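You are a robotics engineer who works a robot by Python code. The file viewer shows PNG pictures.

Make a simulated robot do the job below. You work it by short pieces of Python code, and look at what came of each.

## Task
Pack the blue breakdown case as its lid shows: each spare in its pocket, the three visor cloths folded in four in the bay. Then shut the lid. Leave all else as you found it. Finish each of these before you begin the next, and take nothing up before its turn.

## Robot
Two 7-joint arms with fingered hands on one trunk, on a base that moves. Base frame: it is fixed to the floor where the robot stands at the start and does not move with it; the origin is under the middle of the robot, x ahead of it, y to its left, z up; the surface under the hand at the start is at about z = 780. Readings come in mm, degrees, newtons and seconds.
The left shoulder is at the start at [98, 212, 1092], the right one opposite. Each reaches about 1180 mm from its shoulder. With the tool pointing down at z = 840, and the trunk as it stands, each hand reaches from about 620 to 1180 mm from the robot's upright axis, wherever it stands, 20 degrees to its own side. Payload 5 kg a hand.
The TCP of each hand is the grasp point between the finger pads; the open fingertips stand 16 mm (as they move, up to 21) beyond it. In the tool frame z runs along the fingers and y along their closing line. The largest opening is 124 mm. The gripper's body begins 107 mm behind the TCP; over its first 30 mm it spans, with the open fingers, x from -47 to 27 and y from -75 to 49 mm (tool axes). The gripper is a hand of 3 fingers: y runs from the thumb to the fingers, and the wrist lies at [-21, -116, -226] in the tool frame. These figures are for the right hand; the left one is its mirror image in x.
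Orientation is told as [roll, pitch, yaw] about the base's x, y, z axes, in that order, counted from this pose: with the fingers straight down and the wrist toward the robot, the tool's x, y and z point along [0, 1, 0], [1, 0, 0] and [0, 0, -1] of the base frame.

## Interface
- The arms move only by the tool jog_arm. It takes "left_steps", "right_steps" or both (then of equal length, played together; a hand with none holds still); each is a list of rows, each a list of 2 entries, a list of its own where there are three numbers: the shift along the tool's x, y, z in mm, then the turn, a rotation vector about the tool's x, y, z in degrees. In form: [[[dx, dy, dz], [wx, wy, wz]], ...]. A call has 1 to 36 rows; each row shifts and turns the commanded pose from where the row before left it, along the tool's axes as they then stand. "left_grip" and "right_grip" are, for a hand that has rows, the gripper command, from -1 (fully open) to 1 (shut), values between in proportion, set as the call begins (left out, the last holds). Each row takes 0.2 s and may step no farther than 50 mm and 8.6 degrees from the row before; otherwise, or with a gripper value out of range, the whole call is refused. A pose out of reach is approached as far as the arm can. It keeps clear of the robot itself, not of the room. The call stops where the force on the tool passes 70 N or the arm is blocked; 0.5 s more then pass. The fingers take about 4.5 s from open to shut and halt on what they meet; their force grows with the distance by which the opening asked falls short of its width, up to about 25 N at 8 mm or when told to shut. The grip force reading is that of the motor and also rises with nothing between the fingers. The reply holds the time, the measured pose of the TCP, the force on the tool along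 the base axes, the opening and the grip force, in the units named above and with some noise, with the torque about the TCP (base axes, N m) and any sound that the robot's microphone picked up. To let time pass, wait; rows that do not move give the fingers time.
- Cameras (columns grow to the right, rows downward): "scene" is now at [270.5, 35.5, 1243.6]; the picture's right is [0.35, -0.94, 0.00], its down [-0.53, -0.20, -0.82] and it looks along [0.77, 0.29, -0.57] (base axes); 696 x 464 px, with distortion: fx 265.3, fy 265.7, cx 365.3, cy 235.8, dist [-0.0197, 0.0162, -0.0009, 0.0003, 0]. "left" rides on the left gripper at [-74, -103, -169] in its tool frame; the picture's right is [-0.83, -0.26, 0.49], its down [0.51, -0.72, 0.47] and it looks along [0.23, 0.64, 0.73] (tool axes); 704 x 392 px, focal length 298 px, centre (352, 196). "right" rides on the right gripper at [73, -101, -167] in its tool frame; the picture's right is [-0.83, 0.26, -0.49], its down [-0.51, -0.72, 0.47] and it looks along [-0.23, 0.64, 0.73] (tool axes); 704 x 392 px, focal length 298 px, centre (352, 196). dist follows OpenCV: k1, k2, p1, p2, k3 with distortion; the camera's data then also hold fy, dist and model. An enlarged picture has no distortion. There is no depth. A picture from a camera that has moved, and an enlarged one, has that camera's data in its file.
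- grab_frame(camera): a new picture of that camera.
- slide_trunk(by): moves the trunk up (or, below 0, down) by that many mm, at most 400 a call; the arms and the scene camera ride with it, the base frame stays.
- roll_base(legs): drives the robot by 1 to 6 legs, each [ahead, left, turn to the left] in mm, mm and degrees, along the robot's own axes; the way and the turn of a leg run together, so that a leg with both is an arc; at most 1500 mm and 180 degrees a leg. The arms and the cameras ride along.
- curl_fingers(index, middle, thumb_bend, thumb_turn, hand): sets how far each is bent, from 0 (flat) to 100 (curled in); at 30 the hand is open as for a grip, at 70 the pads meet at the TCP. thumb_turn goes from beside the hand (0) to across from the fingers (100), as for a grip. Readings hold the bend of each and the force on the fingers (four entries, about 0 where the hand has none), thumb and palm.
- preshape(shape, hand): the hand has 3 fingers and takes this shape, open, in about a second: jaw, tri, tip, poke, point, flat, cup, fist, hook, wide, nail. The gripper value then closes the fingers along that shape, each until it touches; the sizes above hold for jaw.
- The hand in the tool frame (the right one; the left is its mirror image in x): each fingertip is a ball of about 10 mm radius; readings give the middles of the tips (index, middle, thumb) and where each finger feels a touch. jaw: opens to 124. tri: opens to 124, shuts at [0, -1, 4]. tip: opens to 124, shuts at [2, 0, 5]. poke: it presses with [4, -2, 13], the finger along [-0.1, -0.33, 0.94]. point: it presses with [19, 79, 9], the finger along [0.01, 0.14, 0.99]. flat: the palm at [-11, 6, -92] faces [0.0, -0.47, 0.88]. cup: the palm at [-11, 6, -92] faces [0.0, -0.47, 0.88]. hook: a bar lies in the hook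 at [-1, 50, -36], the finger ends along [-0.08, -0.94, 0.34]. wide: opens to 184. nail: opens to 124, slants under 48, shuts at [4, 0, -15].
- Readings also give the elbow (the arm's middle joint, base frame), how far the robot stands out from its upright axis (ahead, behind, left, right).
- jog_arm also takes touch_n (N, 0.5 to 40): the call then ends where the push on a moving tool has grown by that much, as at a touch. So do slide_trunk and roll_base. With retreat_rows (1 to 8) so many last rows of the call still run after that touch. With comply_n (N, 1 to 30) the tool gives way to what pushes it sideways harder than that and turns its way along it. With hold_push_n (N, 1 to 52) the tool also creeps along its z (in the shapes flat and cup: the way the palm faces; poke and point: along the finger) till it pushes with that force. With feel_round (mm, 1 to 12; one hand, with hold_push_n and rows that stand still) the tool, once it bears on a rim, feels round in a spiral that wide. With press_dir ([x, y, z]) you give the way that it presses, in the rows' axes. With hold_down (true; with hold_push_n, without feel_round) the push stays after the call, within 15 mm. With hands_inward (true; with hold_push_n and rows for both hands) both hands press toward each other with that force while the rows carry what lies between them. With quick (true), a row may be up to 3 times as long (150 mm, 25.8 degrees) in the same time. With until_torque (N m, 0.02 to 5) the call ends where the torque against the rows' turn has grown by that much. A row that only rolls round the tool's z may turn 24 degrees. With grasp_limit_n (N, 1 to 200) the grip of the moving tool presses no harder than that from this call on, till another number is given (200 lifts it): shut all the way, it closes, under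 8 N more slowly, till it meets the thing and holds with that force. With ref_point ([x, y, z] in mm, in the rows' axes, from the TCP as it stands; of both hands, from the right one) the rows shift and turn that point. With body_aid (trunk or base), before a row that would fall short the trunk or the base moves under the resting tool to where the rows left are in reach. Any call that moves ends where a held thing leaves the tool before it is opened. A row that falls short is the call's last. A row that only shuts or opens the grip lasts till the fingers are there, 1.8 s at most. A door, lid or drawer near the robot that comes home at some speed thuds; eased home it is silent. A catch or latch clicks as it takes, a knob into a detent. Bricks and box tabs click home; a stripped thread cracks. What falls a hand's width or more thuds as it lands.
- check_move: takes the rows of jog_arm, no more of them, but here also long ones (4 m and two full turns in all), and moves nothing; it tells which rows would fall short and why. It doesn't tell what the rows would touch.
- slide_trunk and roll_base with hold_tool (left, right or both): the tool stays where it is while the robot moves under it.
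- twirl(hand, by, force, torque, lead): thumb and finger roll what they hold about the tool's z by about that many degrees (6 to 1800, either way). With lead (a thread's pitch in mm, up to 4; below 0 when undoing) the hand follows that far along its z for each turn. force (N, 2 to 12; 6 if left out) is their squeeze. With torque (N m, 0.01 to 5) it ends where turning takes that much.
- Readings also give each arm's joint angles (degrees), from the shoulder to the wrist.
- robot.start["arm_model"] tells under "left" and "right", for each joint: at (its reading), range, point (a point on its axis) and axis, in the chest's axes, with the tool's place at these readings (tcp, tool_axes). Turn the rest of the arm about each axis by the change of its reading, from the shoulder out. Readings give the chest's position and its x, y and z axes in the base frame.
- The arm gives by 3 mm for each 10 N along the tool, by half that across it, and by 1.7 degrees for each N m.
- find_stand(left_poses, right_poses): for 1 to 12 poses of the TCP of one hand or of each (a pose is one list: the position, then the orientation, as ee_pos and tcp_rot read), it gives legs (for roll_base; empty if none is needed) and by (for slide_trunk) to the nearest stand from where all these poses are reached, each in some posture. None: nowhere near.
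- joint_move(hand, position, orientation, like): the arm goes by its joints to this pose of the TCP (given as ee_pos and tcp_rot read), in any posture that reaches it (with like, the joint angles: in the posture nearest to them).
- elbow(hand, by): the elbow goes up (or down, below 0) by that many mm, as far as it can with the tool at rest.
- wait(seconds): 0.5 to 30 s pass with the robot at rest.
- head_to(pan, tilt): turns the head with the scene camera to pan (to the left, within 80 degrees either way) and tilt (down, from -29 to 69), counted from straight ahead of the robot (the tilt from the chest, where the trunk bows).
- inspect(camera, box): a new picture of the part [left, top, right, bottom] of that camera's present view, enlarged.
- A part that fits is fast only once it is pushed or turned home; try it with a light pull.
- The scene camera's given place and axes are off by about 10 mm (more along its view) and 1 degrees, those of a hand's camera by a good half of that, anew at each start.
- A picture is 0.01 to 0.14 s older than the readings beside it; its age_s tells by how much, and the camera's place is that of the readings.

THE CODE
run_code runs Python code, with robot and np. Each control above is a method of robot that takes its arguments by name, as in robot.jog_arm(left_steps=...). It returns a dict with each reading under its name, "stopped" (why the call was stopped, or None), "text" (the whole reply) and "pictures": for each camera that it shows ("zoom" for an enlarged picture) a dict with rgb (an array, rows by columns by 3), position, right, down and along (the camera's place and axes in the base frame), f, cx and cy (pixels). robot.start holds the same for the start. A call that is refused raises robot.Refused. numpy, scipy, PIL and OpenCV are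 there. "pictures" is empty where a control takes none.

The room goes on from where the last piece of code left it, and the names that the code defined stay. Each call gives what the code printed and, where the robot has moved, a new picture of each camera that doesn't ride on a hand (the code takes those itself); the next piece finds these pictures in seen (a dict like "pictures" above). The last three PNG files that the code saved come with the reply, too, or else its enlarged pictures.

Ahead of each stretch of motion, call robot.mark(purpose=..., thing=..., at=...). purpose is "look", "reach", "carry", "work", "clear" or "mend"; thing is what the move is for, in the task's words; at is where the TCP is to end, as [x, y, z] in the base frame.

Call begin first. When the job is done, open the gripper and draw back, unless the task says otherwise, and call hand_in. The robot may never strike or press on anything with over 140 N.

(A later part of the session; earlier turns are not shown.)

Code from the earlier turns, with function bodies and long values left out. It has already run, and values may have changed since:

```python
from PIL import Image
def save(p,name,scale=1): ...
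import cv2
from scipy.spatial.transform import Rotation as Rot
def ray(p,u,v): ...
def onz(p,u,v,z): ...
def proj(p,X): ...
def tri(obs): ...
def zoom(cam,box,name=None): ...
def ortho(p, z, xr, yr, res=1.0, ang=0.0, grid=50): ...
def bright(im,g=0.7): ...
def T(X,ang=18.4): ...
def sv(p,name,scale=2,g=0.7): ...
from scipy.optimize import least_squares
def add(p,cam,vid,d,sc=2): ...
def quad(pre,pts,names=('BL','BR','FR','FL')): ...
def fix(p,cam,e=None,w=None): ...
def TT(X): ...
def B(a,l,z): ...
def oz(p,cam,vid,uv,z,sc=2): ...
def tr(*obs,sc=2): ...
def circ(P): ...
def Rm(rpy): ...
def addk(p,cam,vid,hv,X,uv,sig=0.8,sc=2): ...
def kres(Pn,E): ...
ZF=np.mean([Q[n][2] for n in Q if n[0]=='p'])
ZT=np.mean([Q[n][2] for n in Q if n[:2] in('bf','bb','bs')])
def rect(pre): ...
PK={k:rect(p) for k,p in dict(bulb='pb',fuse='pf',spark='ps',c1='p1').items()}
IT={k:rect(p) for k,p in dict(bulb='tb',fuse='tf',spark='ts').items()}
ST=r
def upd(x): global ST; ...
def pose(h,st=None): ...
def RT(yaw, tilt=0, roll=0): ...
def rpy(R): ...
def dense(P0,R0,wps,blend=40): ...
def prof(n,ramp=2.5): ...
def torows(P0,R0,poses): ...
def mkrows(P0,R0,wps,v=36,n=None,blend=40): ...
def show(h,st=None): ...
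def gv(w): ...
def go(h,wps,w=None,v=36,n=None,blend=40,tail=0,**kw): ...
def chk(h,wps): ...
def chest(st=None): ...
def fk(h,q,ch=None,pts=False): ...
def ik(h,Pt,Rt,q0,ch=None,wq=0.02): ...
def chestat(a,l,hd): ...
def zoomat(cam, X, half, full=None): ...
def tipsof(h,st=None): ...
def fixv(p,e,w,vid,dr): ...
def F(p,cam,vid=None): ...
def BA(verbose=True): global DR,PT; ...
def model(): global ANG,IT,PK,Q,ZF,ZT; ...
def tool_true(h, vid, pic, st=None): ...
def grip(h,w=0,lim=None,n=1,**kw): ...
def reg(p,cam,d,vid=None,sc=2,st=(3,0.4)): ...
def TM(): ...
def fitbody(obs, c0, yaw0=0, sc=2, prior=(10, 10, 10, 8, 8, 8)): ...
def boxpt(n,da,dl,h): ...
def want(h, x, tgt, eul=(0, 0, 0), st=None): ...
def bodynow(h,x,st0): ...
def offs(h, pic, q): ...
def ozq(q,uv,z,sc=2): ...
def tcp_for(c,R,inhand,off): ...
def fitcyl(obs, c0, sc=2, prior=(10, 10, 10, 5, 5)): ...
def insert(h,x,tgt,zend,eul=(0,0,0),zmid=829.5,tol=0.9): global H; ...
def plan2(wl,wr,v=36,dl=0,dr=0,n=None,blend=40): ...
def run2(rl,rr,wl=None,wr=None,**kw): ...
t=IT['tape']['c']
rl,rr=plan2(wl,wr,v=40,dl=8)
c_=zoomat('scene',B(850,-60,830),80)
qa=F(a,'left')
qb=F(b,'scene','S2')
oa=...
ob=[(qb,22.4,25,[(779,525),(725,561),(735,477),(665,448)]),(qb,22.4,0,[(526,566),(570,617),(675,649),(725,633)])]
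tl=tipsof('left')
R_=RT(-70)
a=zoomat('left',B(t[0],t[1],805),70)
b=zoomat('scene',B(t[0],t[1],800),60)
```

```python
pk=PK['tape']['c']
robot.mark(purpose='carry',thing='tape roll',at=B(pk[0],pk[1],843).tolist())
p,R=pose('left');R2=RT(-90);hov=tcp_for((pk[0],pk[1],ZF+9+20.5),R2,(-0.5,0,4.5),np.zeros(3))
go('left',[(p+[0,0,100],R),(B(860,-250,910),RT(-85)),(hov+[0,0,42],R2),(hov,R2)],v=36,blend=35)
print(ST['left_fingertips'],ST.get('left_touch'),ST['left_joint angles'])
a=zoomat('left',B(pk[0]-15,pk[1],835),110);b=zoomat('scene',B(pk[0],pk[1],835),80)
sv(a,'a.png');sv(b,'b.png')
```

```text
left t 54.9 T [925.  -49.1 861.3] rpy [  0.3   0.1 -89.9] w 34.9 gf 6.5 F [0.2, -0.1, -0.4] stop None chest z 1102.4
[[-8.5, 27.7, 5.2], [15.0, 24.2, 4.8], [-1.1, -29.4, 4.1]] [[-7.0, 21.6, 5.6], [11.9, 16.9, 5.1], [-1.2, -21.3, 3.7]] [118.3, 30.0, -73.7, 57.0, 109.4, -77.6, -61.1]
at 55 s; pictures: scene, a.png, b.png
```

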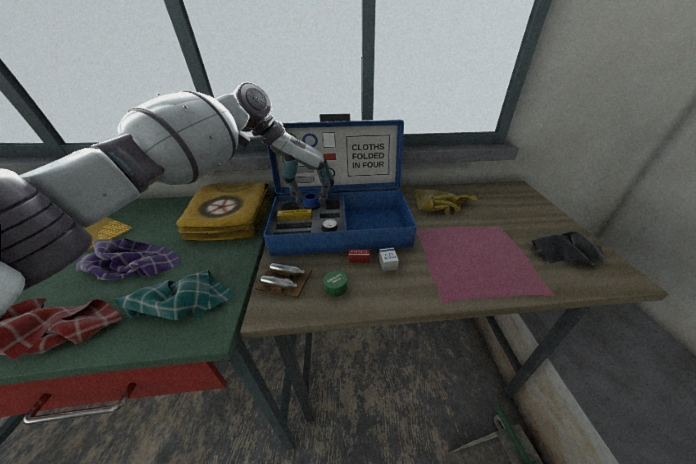

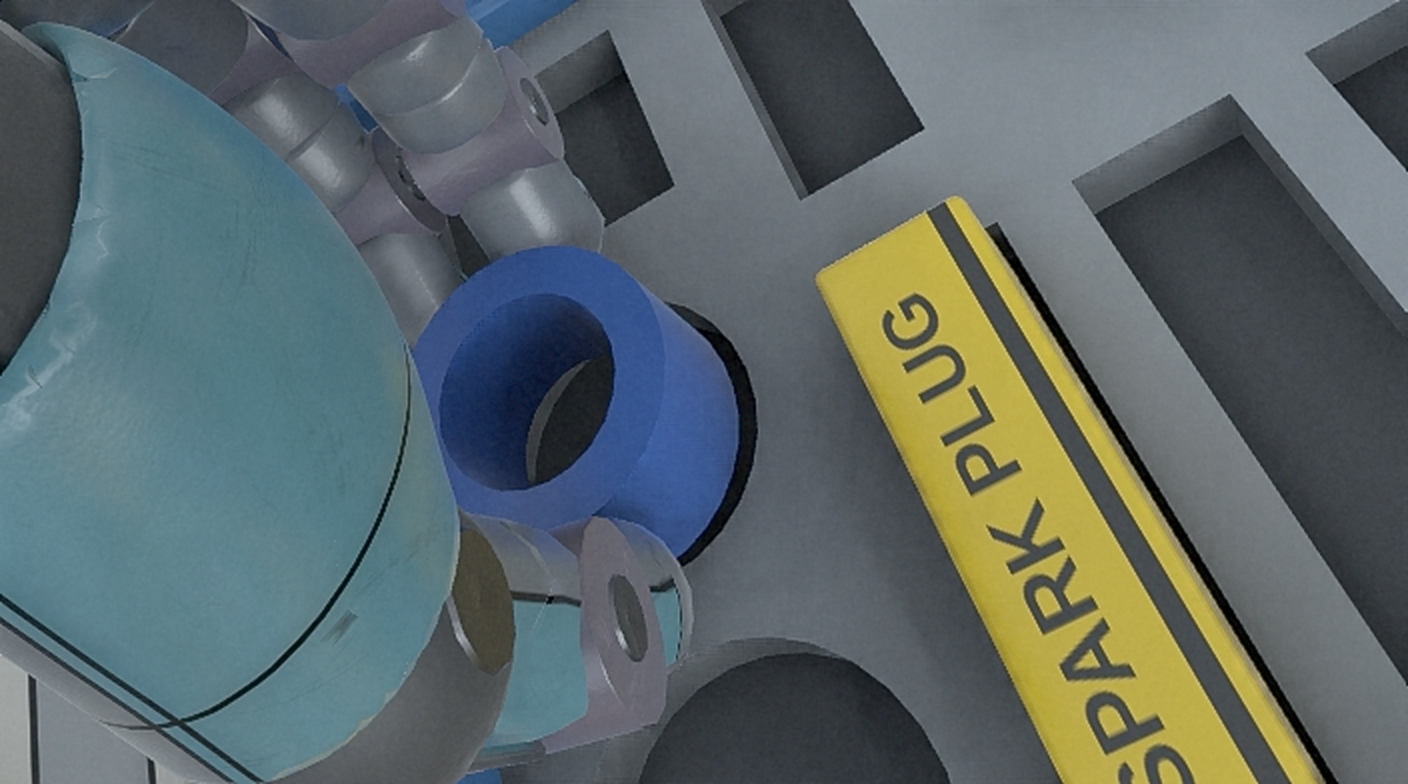

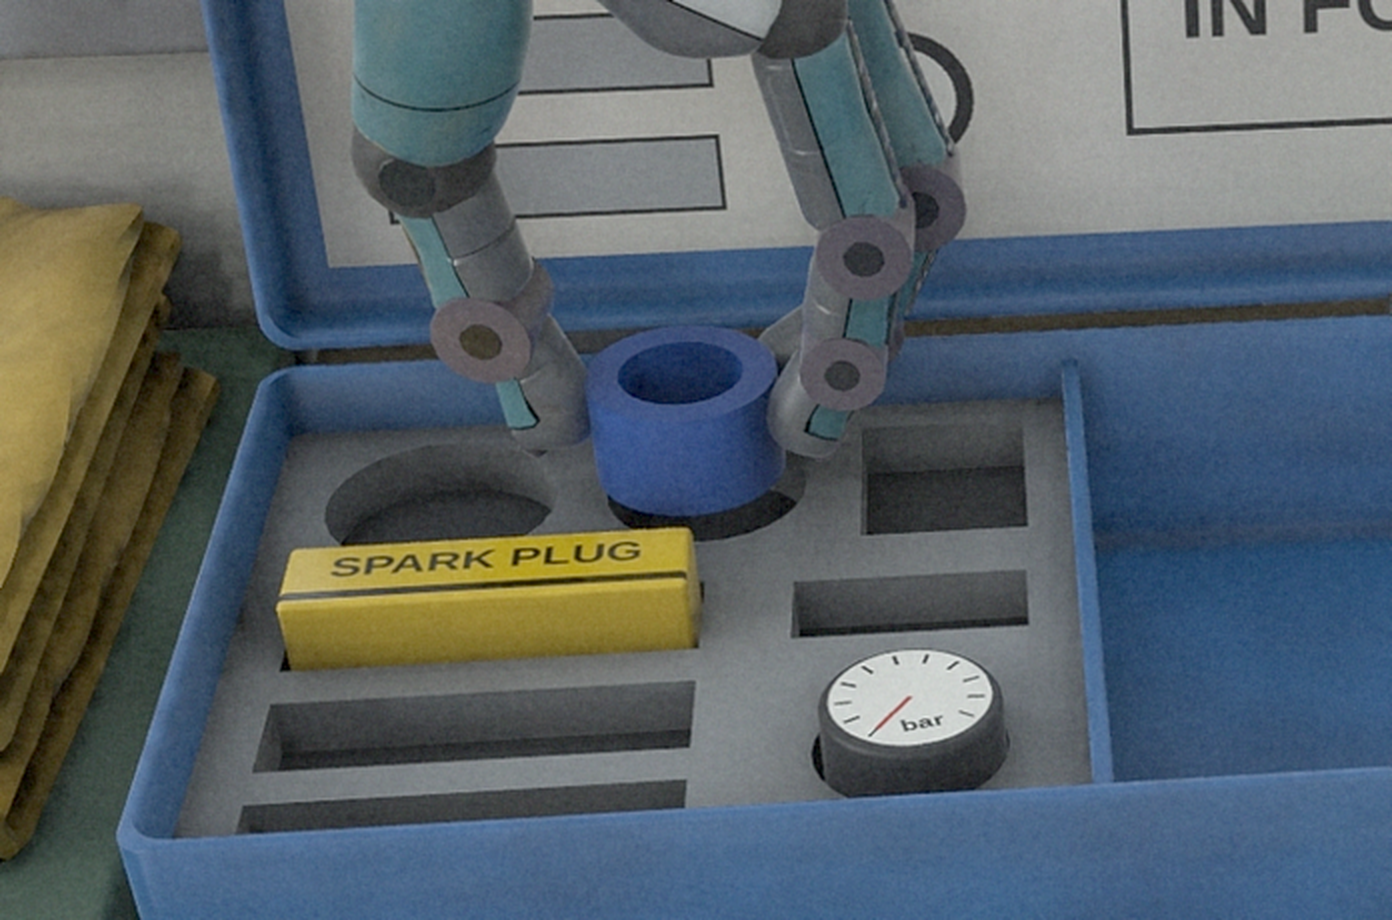

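```python
qa=reg(a,'left',dict(pbFR=(610,30),pbFL=(675,187),pfBL=(802,199),pfFL=(925,128),psFR=(997,223),p1BR=(1072,182),p1FR=(1230,94),p2BR=(1305,52)),st=(4,.5))
qb=reg(b,'scene',dict(pbBL=(863,430),pbBR=(1023,422),pbFR=(1027,526),pbFL=(862,534),pfBL=(793,582),pfBR=(1027,570),pfFR=(1028,624),pfFL=(791,638),p1BR=(696,680),p1FR=(691,748),p1BL=(269,705),p1FL=(252,773)),'S2',st=(1,.1))
offs('left',a,qa)
for ro,ri,hh in ((22.2,14.5,25),(22.0,14.3,26)):
  x=fitcyl([(qa,ro,hh,[(552,246),(630,275),(665,365),(615,490),(450,297)]),(qa,ri,hh,[(440,405),(545,294),(615,378),(512,490),(478,320),(585,450)]),(qa,ro,0,[(739,430),(718,510),(722,358)]),(qa,ri,0,[(526,450),(550,388)]),
 (qb,ro,hh,[(586,378),(690,324),(776,362),(670,421)]),(qb,ri,hh,[(618,378),(685,342),(742,368),(675,404)]),(qb,ro,0,[(675,516),(620,505),(750,502)])],[924,-46,833])
print(pk,circ([ozq(qa,u,ZF) for u in [(757,425),(735,345),(675,303),(735,510),(685,563)]]),circ([ozq(qb,u,ZF) for u in [(608,505),(630,528),(700,540),(775,522),(806,483)]]))
```

```text
reg left [-0.9, -0.58, -4.43, 0.3, 0.16, 0.09] max px 1.6
reg scene [0.23, 0.18, -0.36, -0.02, -0.02, 0.01] max px 0.8
tool offset [-1.1  0.7 -5.1]
cyl [924.22, -46.1, 833.37, 0.92, -0.54] res [ 0.  -0.3 -0.7 -1.9  0.5  1.4  0.  -0.7 -0.2  2.5 -1.5  0.4  1.2  0.6  0.8  0.2  0.   1.1 -2.3 -0.7  1.4 -1.7 -3.3  0.   2.4  4.4  1.1]
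cyl [924.23, -46.54, 832.68, -0.58, -0.79] res [ 0.1  0.4 -0.6 -2.5 -0.4  1.5  0.4 -0.5 -0.   2.2 -1.8  0.2  1.   0.6  2.   0.4  0.1 -0.3 -1.   0.5  1.3 -2.9 -1.5  1.5 -1.2  2.5 -1. ]
[923.9 -48.1 826.7] (array([923.9, -48.6]), np.float64(46.6), np.float64(0.2)) (array([924.2, -48.2]), np.float64(47.2), np.float64(0.3))
at 55 s; pictures: none, as the robot has not moved
```

```python
x=np.array([924.2,-46.4,832.9,0,-0.5,0])
bn=insert('left',x,np.array([924.0,-48.3]),817)
b=zoomat('scene',B(pk[0],pk[1],835),80);sv(b,'b.png')
```

```text
left t 55.6 T [924.7 -51.  857.8] rpy [ -0.2   0.1 -89.9] w 34.9 gf 7.2 F [0.1, 0.1, -0.4] stop None chest z 1102.4
mid [923.6 -48.3 829.4  -0.   -0.    0. ]
left t 57.0 T [925.2 -50.9 849.4] rpy [ -0.2   0.2 -89.9] w 35.1 gf 8.9 F [0.6, 0.1, 0.4] stop stopped in row 4 (left hand): the force on the tool changed by as much as was asked; the commanded pose now lies on the row's line, as far along as the tool got chest z 1102.4
['time_s: 57.0', "left joints allow a turn about the tool's z of: [40.0, -220.0]", 'stops so far: 1', "stopped in row 4 (left hand): the force on the tool changed by as much as was asked; the commanded pose now lies on the row's line, as far along as the tool got"]
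end [924.2 -48.1 821.    0.1   0.    0. ] [6.0, 2.0, 0.0, 0.0, 8.5, 0.0]
at 57 s; pictures: scene, b.png
```

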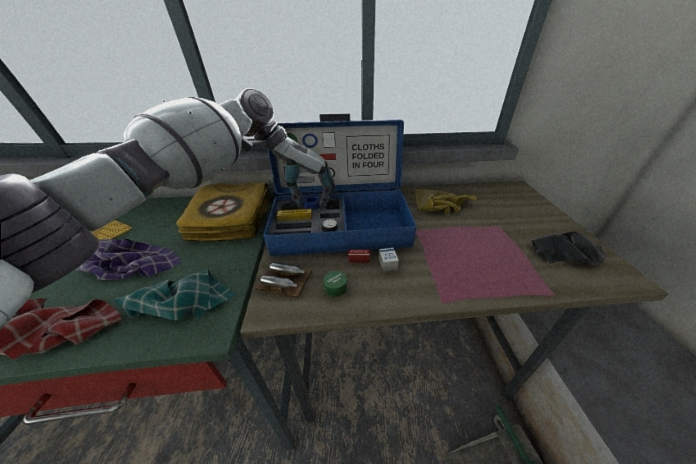

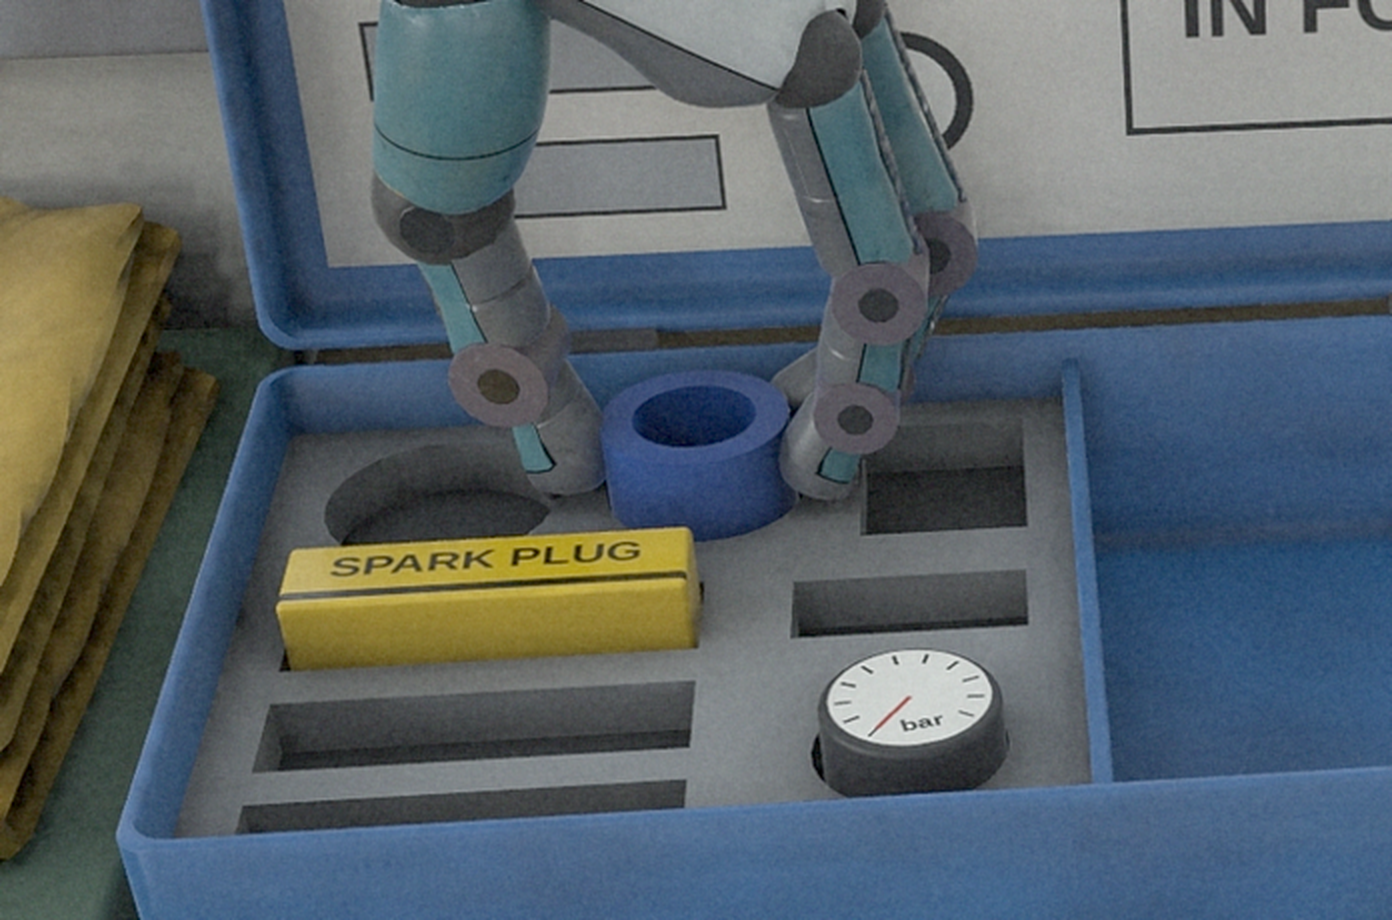

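```python
robot.mark(purpose='clear',thing='tape roll',at=B(850,-70,915).tolist())
grip('left',46)
p,R=pose('left');t=IT['tin']['c']
go('left',[(p+[0,0,55],R),(B(780,-80,915),RT(-70))],v=30)
robot.mark(purpose='reach',thing='tyre patch tin',at=B(t[0],t[1],809).tolist())
upd(robot.preshape(shape='tip',hand='left'))
print(ST['left_fingertips'],ST['left_bend'],ST['left_grip_width'])
b=zoomat('scene',B(800,-70,900),190);sv(b,'b.png')
```

```text
left t 58.3 T [925.3 -50.9 849.2] rpy [ -0.2   0.1 -89.9] w 46.2 gf 0.1 F [0.3, -0.1, 0.1] stop None chest z 1102.4
  tips [[-8.9, 32.9, 5.4], [16.4, 31.9, 4.8], [0.2, -35.4, 4.2]] [0.0, 0.0, 0.0, 0.0, 0.0, 0.1]
left t 60.8 T [780.1 -79.3 915.9] rpy [ -0.3  -0.1 -70.3] w 46.1 gf 0.0 F [0.4, 0.4, -0.4] stop None chest z 1102.2
[[0.0, 69.7, 3.0], [12.8, -5.6, -53.0], [-0.2, -70.8, 1.6]] [32.0, 91.0, 31.0, 99.0] 113.8
at 62 s; pictures: scene, b.png
```

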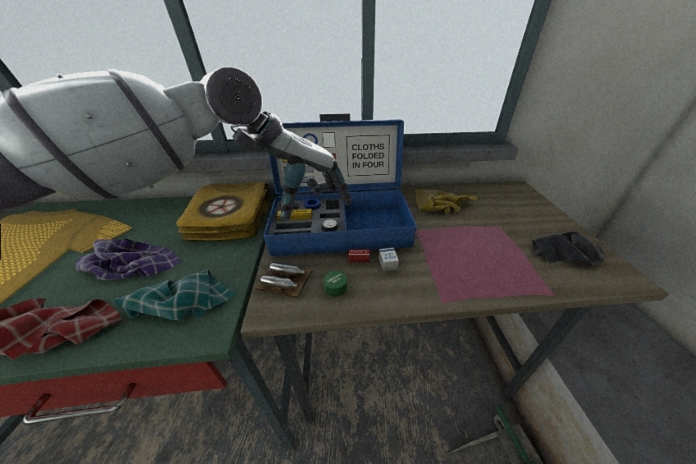

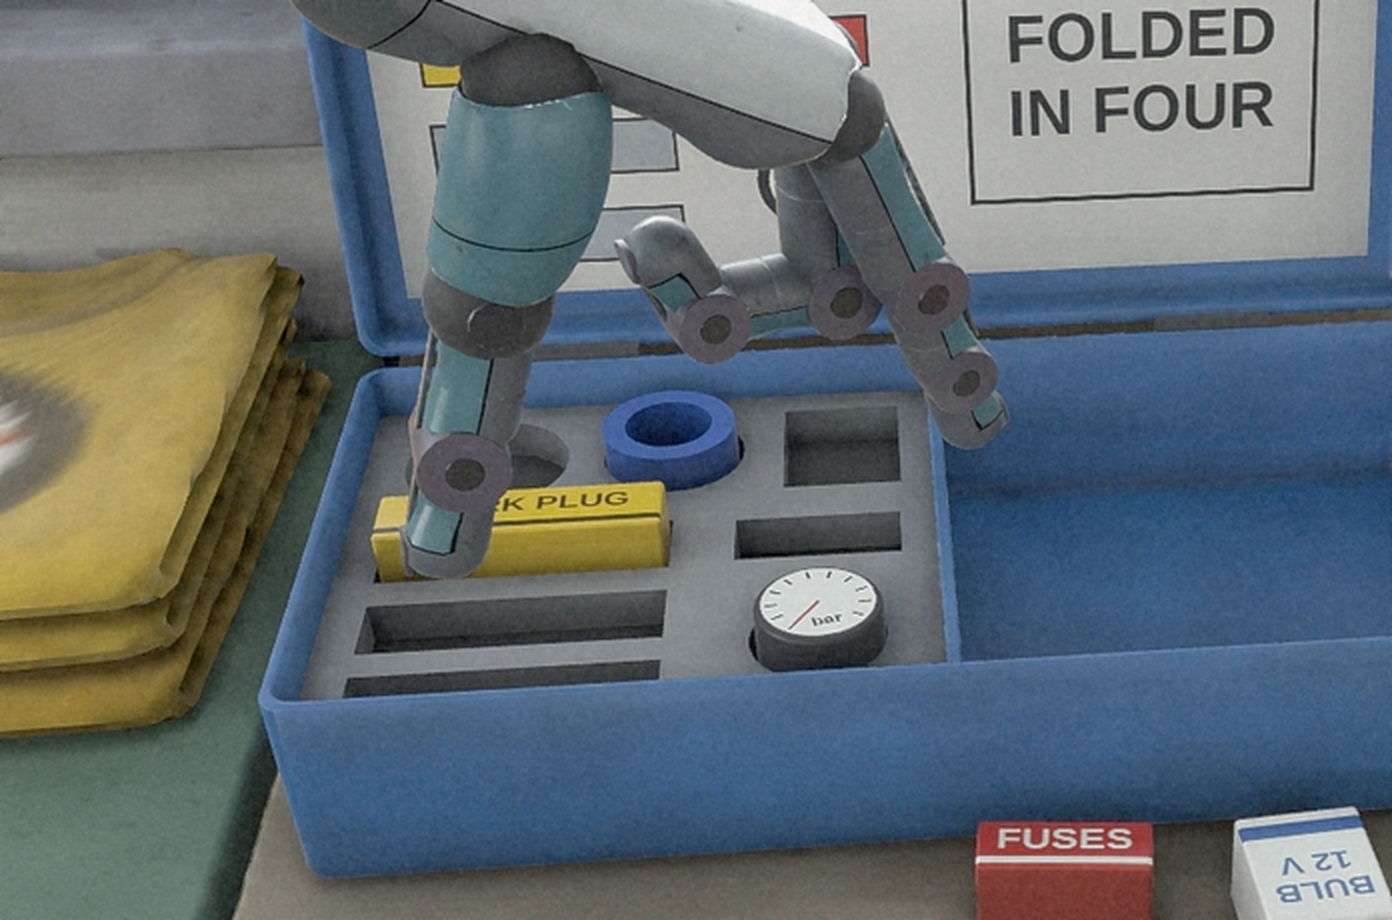

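```python
OFL=np.array([-1,0.7,-6.])
R_=RT(-52)
go('left',[(tcp_for((t[0],t[1],880),R_,(0,0,4),OFL),R_),(tcp_for((t[0],t[1],825),R_,(0,0,4),OFL),R_)],w=68,v=22)
print(ST['left_fingertips'],ST['left_joint angles'])
a=zoomat('left',B(t[0]+20,t[1]-30,800),130);b=zoomat('scene',B(t[0],t[1],815),70)
sv(a,'a.png');sv(b,'b.png')
```

```text
left t 66.8 T [ 658.  -108.4  834.7] rpy [ -0.2   0.1 -51.9] w 67.8 gf 0.1 F [0.0, 0.0, -0.1] stop None chest z 1102.7
[[-0.6, 42.8, 5.2], [12.5, -3.7, -57.1], [-0.6, -45.0, 3.5]] [116.8, 51.7, -83.3, 121.7, 69.1, -58.8, 27.2]
at 67 s; pictures: scene, a.png, b.png
```

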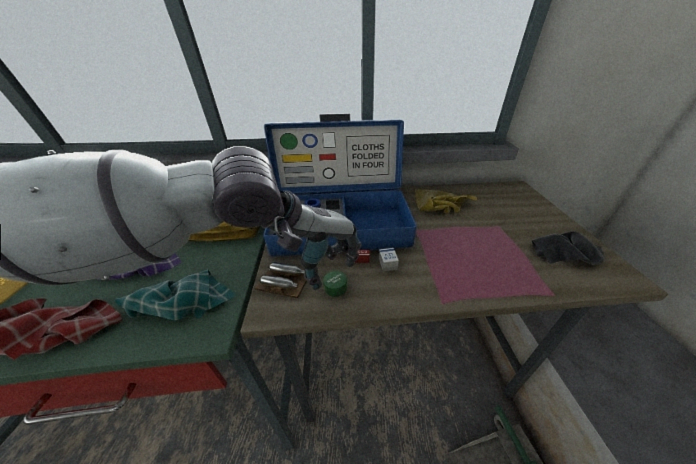

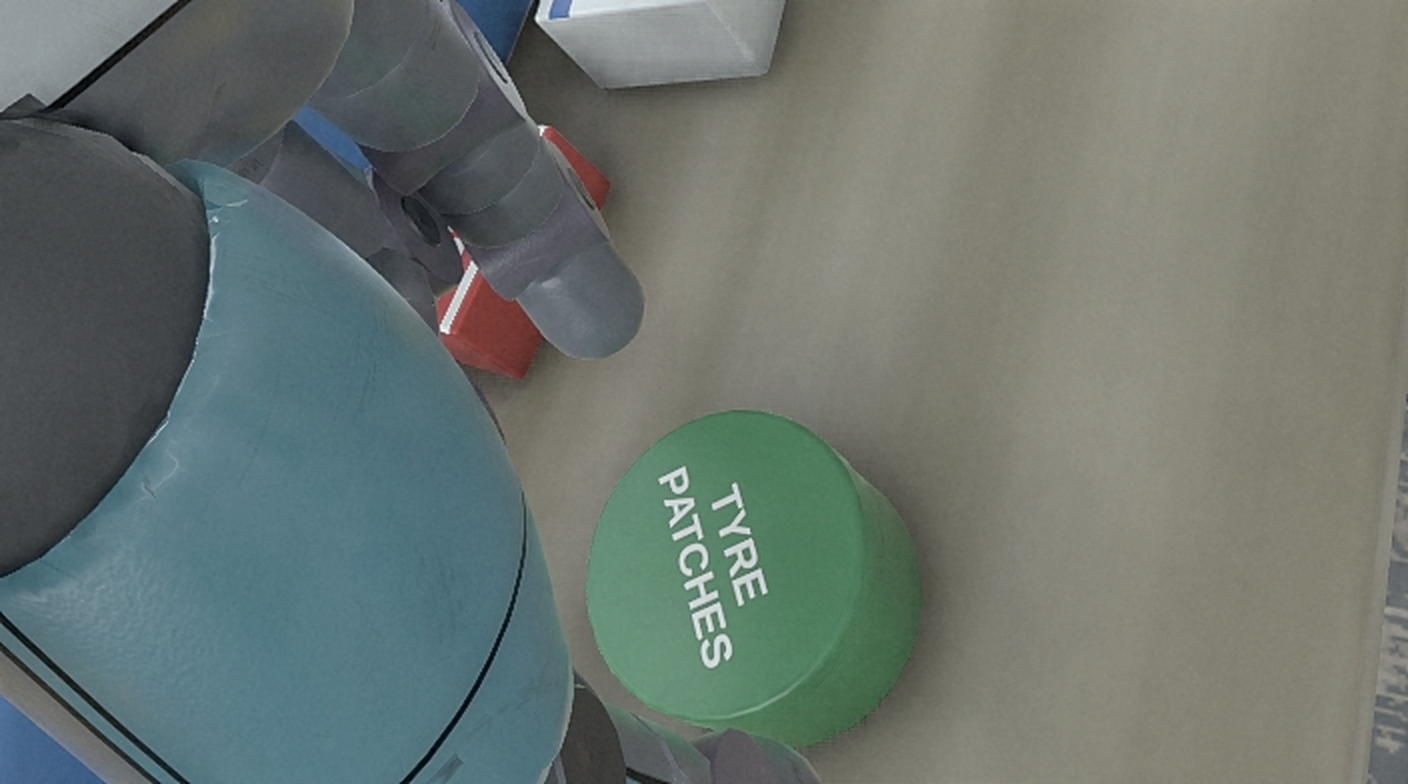

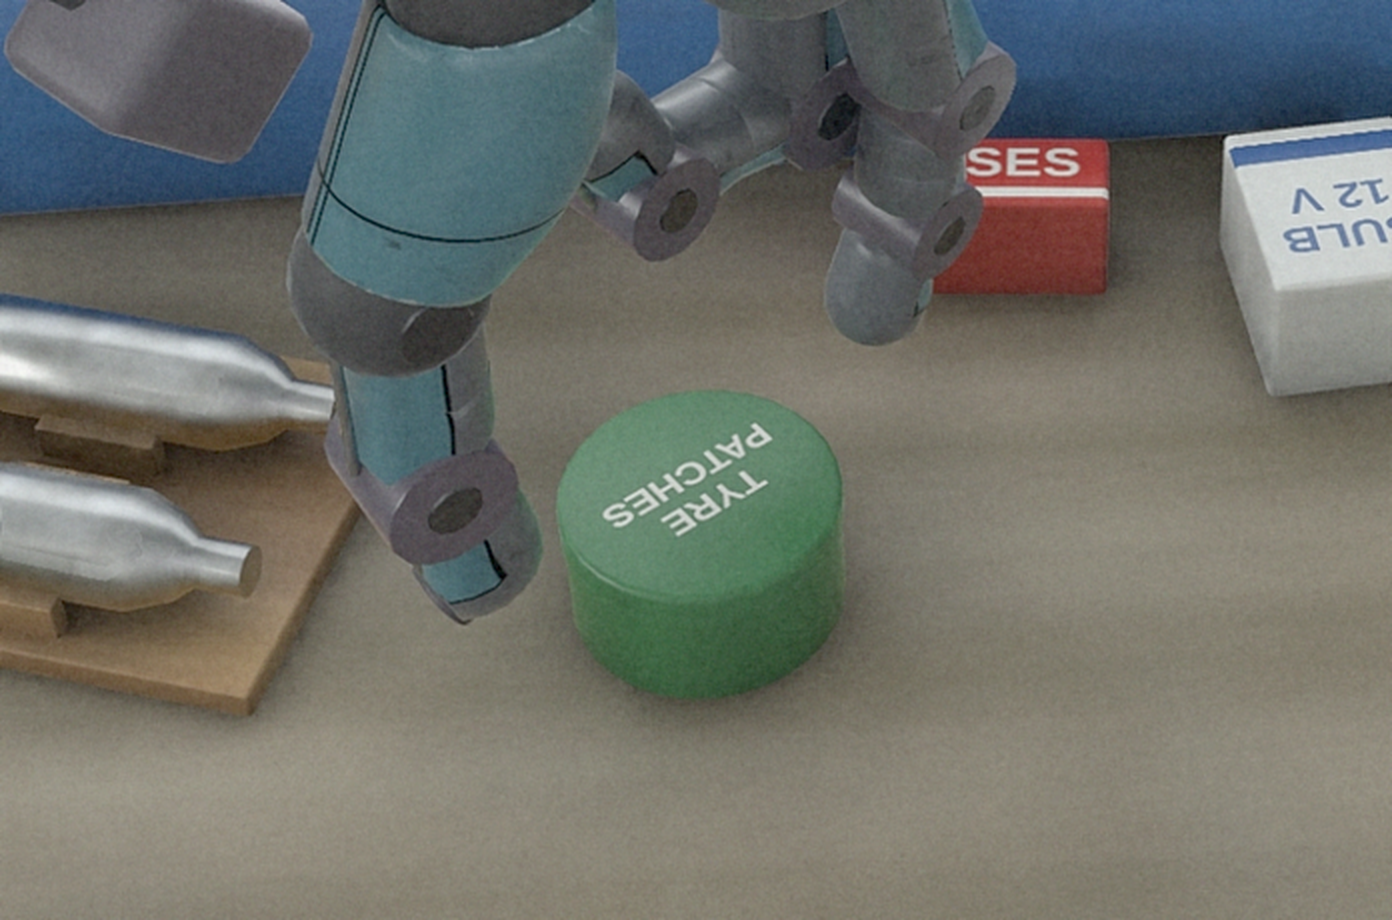

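```python
qb=reg(b,'scene',dict(tfBR=(1108,139),bfFR=(1105,294),rkFR=(247,699),tbBL=(1225,135),tbFL=(1279,290),bbFL=(1274,396)),'S2',st=(1,.1))
topb=[(556,510),(705,390),(843,495),(690,598),(600,425),(800,418)];botb=[(700,696),(615,668),(795,665)]
topa=[(586,590),(640,455),(740,409),(830,445),(715,722),(620,680)];bota=[(922,595),(890,690),(810,746),(895,510)]
xt=fitcyl([(qb,25.6,24.3,topb),(qb,25.6,0.4,botb)],[657,-107,779],prior=(10,10,.3,.1,.1))
PT['bbBL']=np.r_[PT['tbBL'][:2],ZT+.3]
PT['tinP']=onz(qb,772.5/2,443.5/2,ZT+25);PT['tinT']=onz(qb,768.5/2,482.5/2,ZT+25)
q0=F(a,'left');d=dict(bfFL=(521,378),bfFR=(612,186),bbFL=(765,75),bbBL=(604,88),tinP=(686,467),tinT=(736,484))
def f(w):
    q=fix(q0,None,np.zeros(6),w);out=list((proj(q,[PT[n] for n in d])-(np.array(list(d.values()))+.5)/2).ravel()/1.0)
    for uvs,z in((topa,xt[2]+24.3),(bota,xt[2]+.4)):
        out+=[(np.linalg.norm(ozq(q,u,z)[:2]-xt[:2])-25.6)/.25 for u in uvs]
    return np.r_[out,w/np.array([5,5,5,.4,.4,.4])]
s=least_squares(f,np.zeros(6),loss='soft_l1',f_scale=2);print(s.x.round(2).tolist(),s.fun.round(1))
qa=fix(q0,None,np.zeros(6),s.x);o=offs('left',a,qa)
X,e=tri([(qa,588/2,303/2),(qb,875/2,297/2)]);print(TT(X)-TT(tipsof('left')[0]),e)
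```

```text
reg scene [0.0, 0.11, -0.59, -0.08, -0.05, 0.09] max px 1.3
cyl [657.54, -107.14, 779.02, 0.01, 0.02] res [ 0.2  0.1  0.4 -3.9  1.  -2.1  2.7 -1.5  1. ]
[-0.23, 2.83, -7.32, -0.82, -0.1, -0.24] [ 0.4  0.8  0.1 -1.   2.1 -1.  -2.7  0.1  1.4  1.2 -0.7 -0.3  0.2  1.   0.4  0.1  0.1 -0.9  0.9  1.3  0.3 -1.5 -0.   0.6 -1.5 -2.  -0.2 -0.6]
tool offset [ 0.  -0.1 -7. ]
[ 0.6  1.7 -5.7] [0.5, 0.5]
at 67 s; pictures: none, as the robot has not moved
```

```python
OFL=np.array([0.2,0.7,-6.5])
go('left',[(tcp_for((657.2,-107.3,798.8),R_,(-0.6,-0.5,4.4),OFL),R_)],v=12)
grip('left',0,14,n=2);print(ST.get('left_touch'))
pk=PK['tin']['c']
if 42<ST['left_grip_width']<56:
    robot.mark(purpose='carry',thing='tyre patch tin',at=B(pk[0],pk[1],850).tolist())
    p,R=pose('left');hov=tcp_for((pk[0],pk[1],ZF+8+20),R_,(-0.6,-0.5,4.4),np.array([-1,1,-6.5]))
    go('left',[(p+[0,0,105],R),(hov+[0,0,42],R_),(hov,R_)],v=30,blend=30)
    print(ST['left_fingertips'],ST.get('left_touch'))
a=zoomat('left',B(pk[0]-15,pk[1]-15,835),110);b=zoomat('scene',B(pk[0]-20,pk[1]-30,835),80)
sv(a,'a.png');sv(b,'b.png')
```

```text
left t 67.8 T [ 657.5 -107.6  809.2] rpy [  0.2  -0.2 -51.9] w 67.8 gf 0.0 F [0.0, -0.1, 0.1] stop None chest z 1102.6
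left t 69.7 T [ 657.6 -107.6  809.3] rpy [  0.2  -0.2 -51.9] w 46.1 gf 13.8 F [0.4, -0.2, 0.0] stop None chest z 1102.6
  tips [[-1.2, 30.7, 4.2], [13.0, -4.2, -67.0], [0.0, -33.8, 2.7]] [12.0, 0.0, 0.0, 0.0, 12.0, 0.1]
[[-1.2, 23.2, 5.7], None, [1.0, -25.9, 3.2]]
left t 73.8 T [926.7  11.9 866. ] rpy [  0.3   0.3 -52. ] w 46.1 gf 14.1 F [0.0, -0.1, -0.6] stop None chest z 1102.1
[[-1.2, 30.7, 4.2], [13.4, -3.2, -70.1], [0.0, -33.8, 2.7]] [[-1.0, 23.8, 5.3], None, [1.9, -25.6, 3.5]]
at 74 s; pictures: scene, a.png, b.png
```

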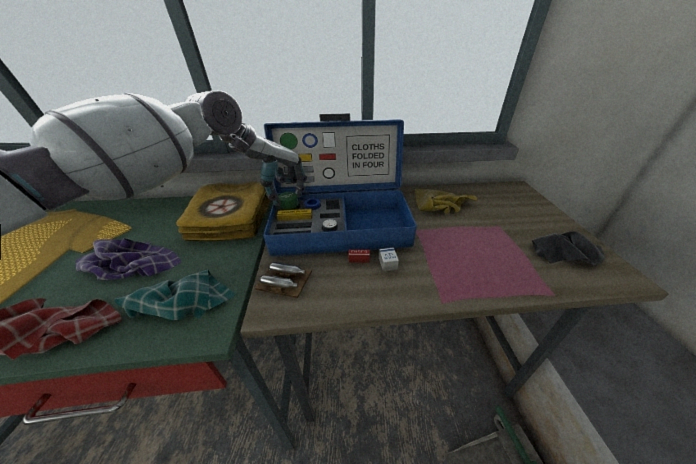

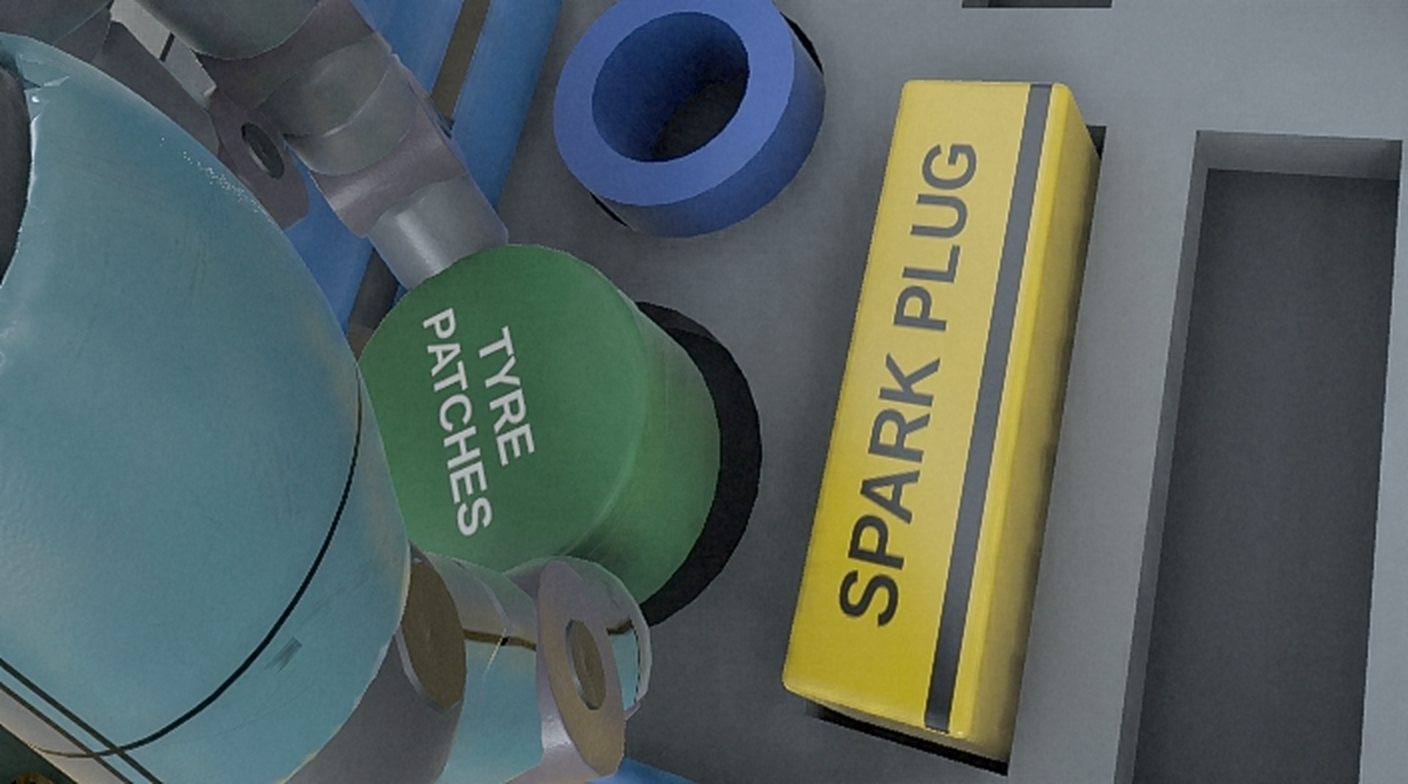

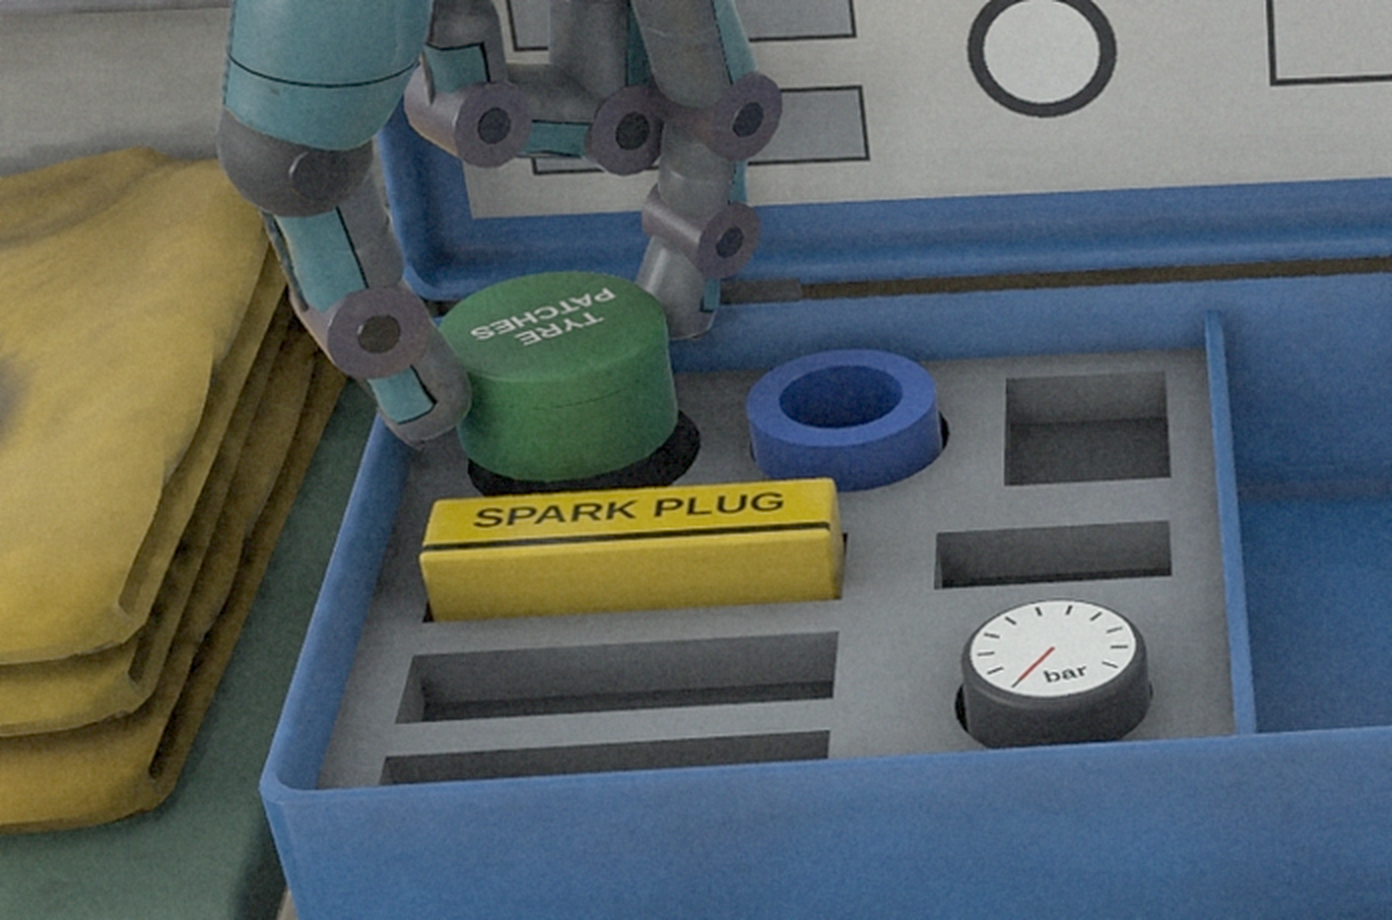

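```python
qa=reg(a,'left',dict(pfBL=(961,6),pfFL=(1112,7),psFR=(1107,127),psFL=(1008,776),psBL=(808,715),p1BR=(1197,130),p1FR=(1402,140)),st=(5,.5))
qb=reg(b,'scene',dict(pbBL=(1006,379),pbBR=(1166,371),pbFR=(1171,476),pbFL=(1005,485),pfBL=(937,533),pfFR=(1171,575),p1BR=(839,631),p1FR=(834,697),p1BL=(413,657),p1FL=(396,724)),'S2',st=(1,.1))
offs('left',a,qa)
x=fitcyl([(qa,25.5,24.3,[(525,244),(600,277),(440,275),(375,335)]),(qa,25.6,0.4,[(720,445),(700,530),(650,595),(700,370)]),
 (qb,25.5,24.3,[(570,272),(640,286),(470,295),(666,312)]),(qb,25.6,0.4,[(550,481),(480,466),(640,458),(678,415)])],[924,14,835])
def tq(*obs):
    X,e=tri([(q,(uv[0]+.5)/2,(uv[1]+.5)/2) for q,uv in obs]);return TT(X),e
print(tq((qa,(450,310)),(qb,(615,299))),tq((qa,(506,328)),(qb,(604,319))),tq((qa,(478,535)),(qb,(472,336))))
print(pk,circ([ozq(qa,u,ZF) for u in [(763,455),(735,360),(640,301),(730,560),(650,627)]]),circ([ozq(qb,u,ZF) for u in [(469,472),(482,494),(700,440),(670,483),(682,410)]]))
```

```text
reg left [1.12, 1.14, -6.0, 0.03, 0.36, -0.01] max px 2.9
reg scene [0.07, 0.15, -0.09, 0.02, 0.01, -0.01] max px 0.6
tool offset [ 0.3  1.1 -6.8]
cyl [925.75, 16.59, 835.33, 1.5, -3.61] res [ 2.7 -2.2 -0.7  0.6  0.6 -0.9 -1.   1.3 -1.4  0.5  2.5  1.8  0.9  2.  -0.4 -0.6]
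(array([936.1,   2.6, 860.8]), [0.4, 0.4]) (array([925.1,   3.9, 861.6]), [0.2, 0.2]) (array([919.2,  32.8, 862.2]), [0.2, 0.2])
[923.8  14.2 826.7] (array([923.7,  13.8]), np.float64(53.9), np.float64(0.1)) (array([924.3,  14.3]), np.float64(53.9), np.float64(0.2))
at 74 s; pictures: none, as the robot has not moved
```

```python
print(TT(PT['tinP'])-xt[:3],TT(PT['tinT'])-xt[:3])
obsT=lambda hh,r:[(qa,r,hh-.7,[(525,244),(600,277),(440,275),(375,335)]),(qa,r,0.4,[(720,445),(700,530),(650,595),(700,370)]),(qb,r,hh-.7,[(570,272),(640,286),(470,295),(666,312)]),(qb,r,0.4,[(550,481),(480,466),(640,458),(678,415)])]
for hh,r_ in((25,25.6),(26,25.6),(26,25.9),(27,25.6)): x=fitcyl(obsT(hh,r_),[924,14,835],prior=(10,10,10,1,1))
def overlay(q,curves,name,sc=2,g=0.7):
    im=cv2.resize(bright(q['rgb'],g),None,fx=sc,fy=sc,interpolation=cv2.INTER_CUBIC)
    for C in curves:
        for u in proj(q,C)*sc-.5:
            if np.all(np.abs(u)<5000): cv2.circle(im,(int(round(u[0])),int(round(u[1]))),1,(255,0,0),-1)
    Image.fromarray(im).save(name)
def ring(x,r,h,n=60):
    R=TM()@Rot.from_euler('xyz',x[3:],degrees=True).as_matrix();t=np.linspace(0,2*np.pi,n,endpoint=False)
    return B(*x[:3])+np.c_[r*np.cos(t),r*np.sin(t),np.full(n,h)]@R.T
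x=fitcyl(obsT(26,25.6),[924,14,835],prior=(10,10,10,1,1))
cv=[ring(x,25.6,.4),ring(x,25.6,25.3),ring(np.r_[pk,0,0,0],27,0)]
overlay(qa,cv,'a.png');overlay(qb,cv,'b.png')
```

```text
[ 10.4 -13.2  24.8] [  0.9 -12.3  24.8]
cyl [925.73, 16.5, 835.2, 0.92, -3.2] res [ 2.6 -2.  -0.9  0.5  0.5 -0.9 -1.1  1.1 -0.7  0.4  3.5  1.7  1.1  1.7  0.1 -0.8]
cyl [925.56, 16.74, 834.6, 1.23, -1.45] res [ 2.5 -1.  -1.4 -0.2  0.3 -1.4 -1.9  1.1 -0.4  0.1  2.   1.6  1.4  0.9 -0.4 -0.8]
cyl [925.72, 17.01, 834.44, 1.41, -0.77] res [ 2.3 -0.7 -1.9 -1.1  0.2 -1.8 -2.9  1.1 -0.1 -0.1  1.   1.   1.6 -0.  -0.5 -1.1]
cyl [925.39, 16.89, 833.98, 1.51, 0.14] res [ 2.1 -0.1 -2.1 -0.9 -0.1 -1.9 -2.6  1.  -0.2 -0.5  0.7  1.3  1.4  0.1 -1.5 -0.8]
cyl [925.56, 16.74, 834.6, 1.23, -1.45] res [ 2.5 -1.  -1.4 -0.2  0.3 -1.4 -1.9  1.1 -0.4  0.1  2.   1.6  1.4  0.9 -0.4 -0.8]
at 74 s; pictures: a.png, b.png
```

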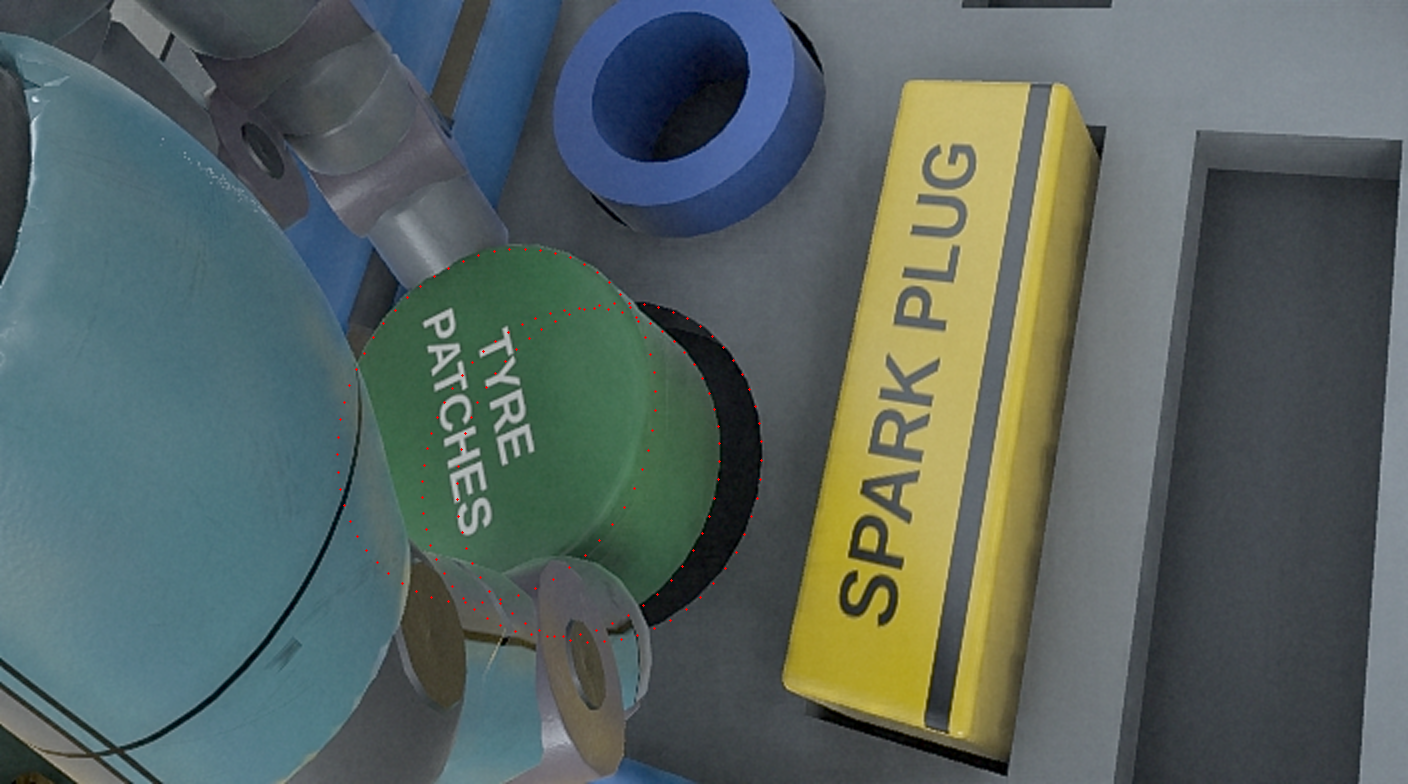

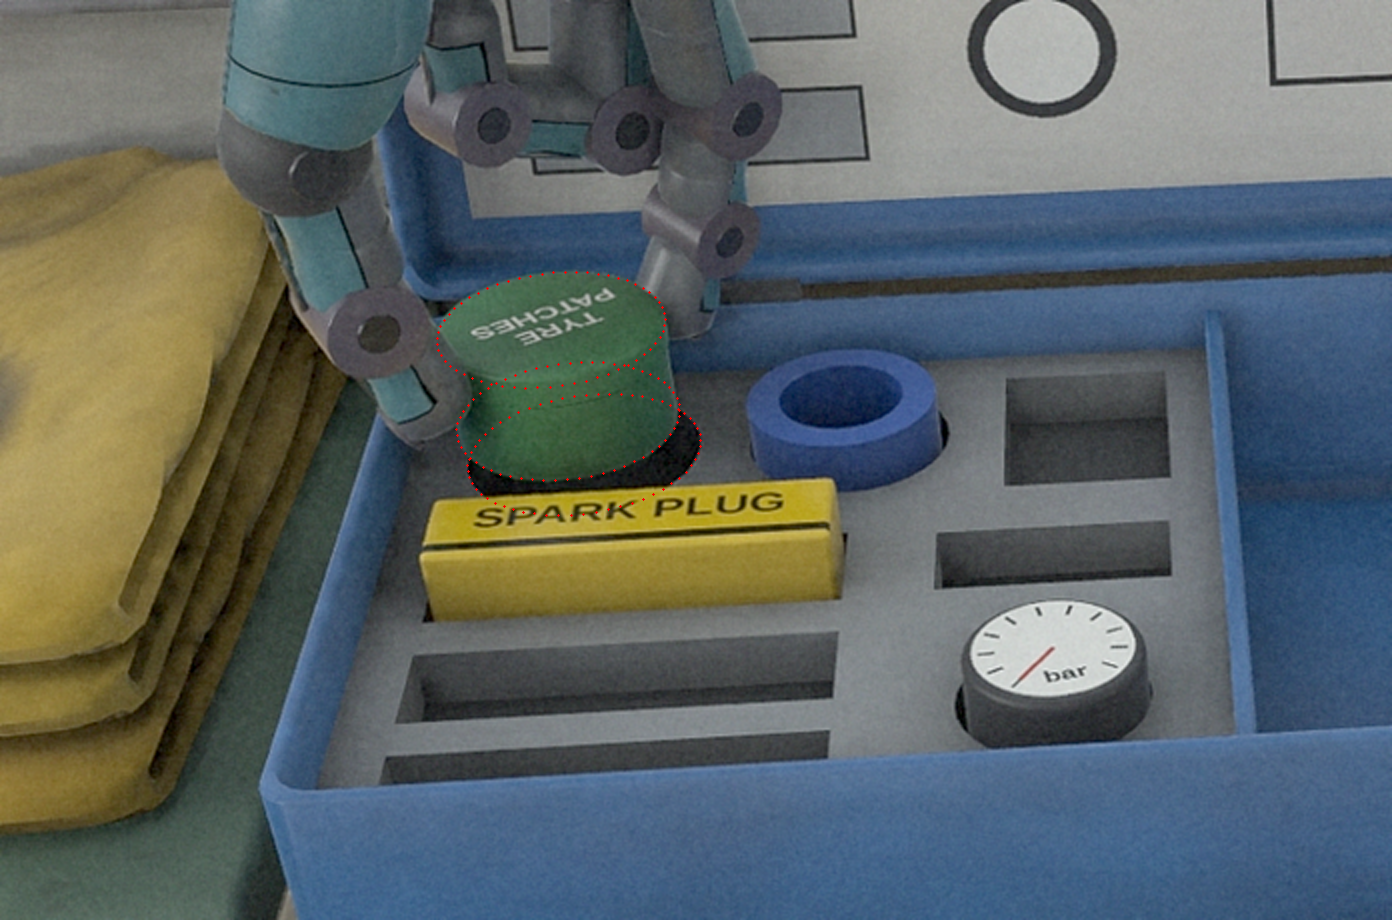

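```python
x=np.array([925.5,16.7,834.5,1.0,-0.4,0])
bn=insert('left',x,np.array([923.9,14.0]),817,zmid=830)
b=zoomat('scene',B(pk[0]-20,pk[1]-30,835),80);sv(b,'b.png');a=zoomat('left',B(pk[0]-15,pk[1]-15,835),110);sv(a,'a.png')
```

```text
left t 74.6 T [925.2  10.4 861.5] rpy [ -0.7  -0.3 -52. ] w 46.1 gf 14.3 F [0.5, 0.1, -0.4] stop None chest z 1102.1
mid [923.8  14.6 829.9  -0.1   0.    0. ]
left t 75.7 T [924.9   9.4 848.9] rpy [ -0.7  -0.4 -52. ] w 46.1 gf 14.3 F [0.1, -0.4, 0.1] stop None chest z 1102.1
end [923.6  13.5 817.3  -0.2  -0.    0. ] [12.7, 0.1, 0.1, 0.0, 12.0, 0.1]
at 76 s; pictures: scene, b.png, a.png
```

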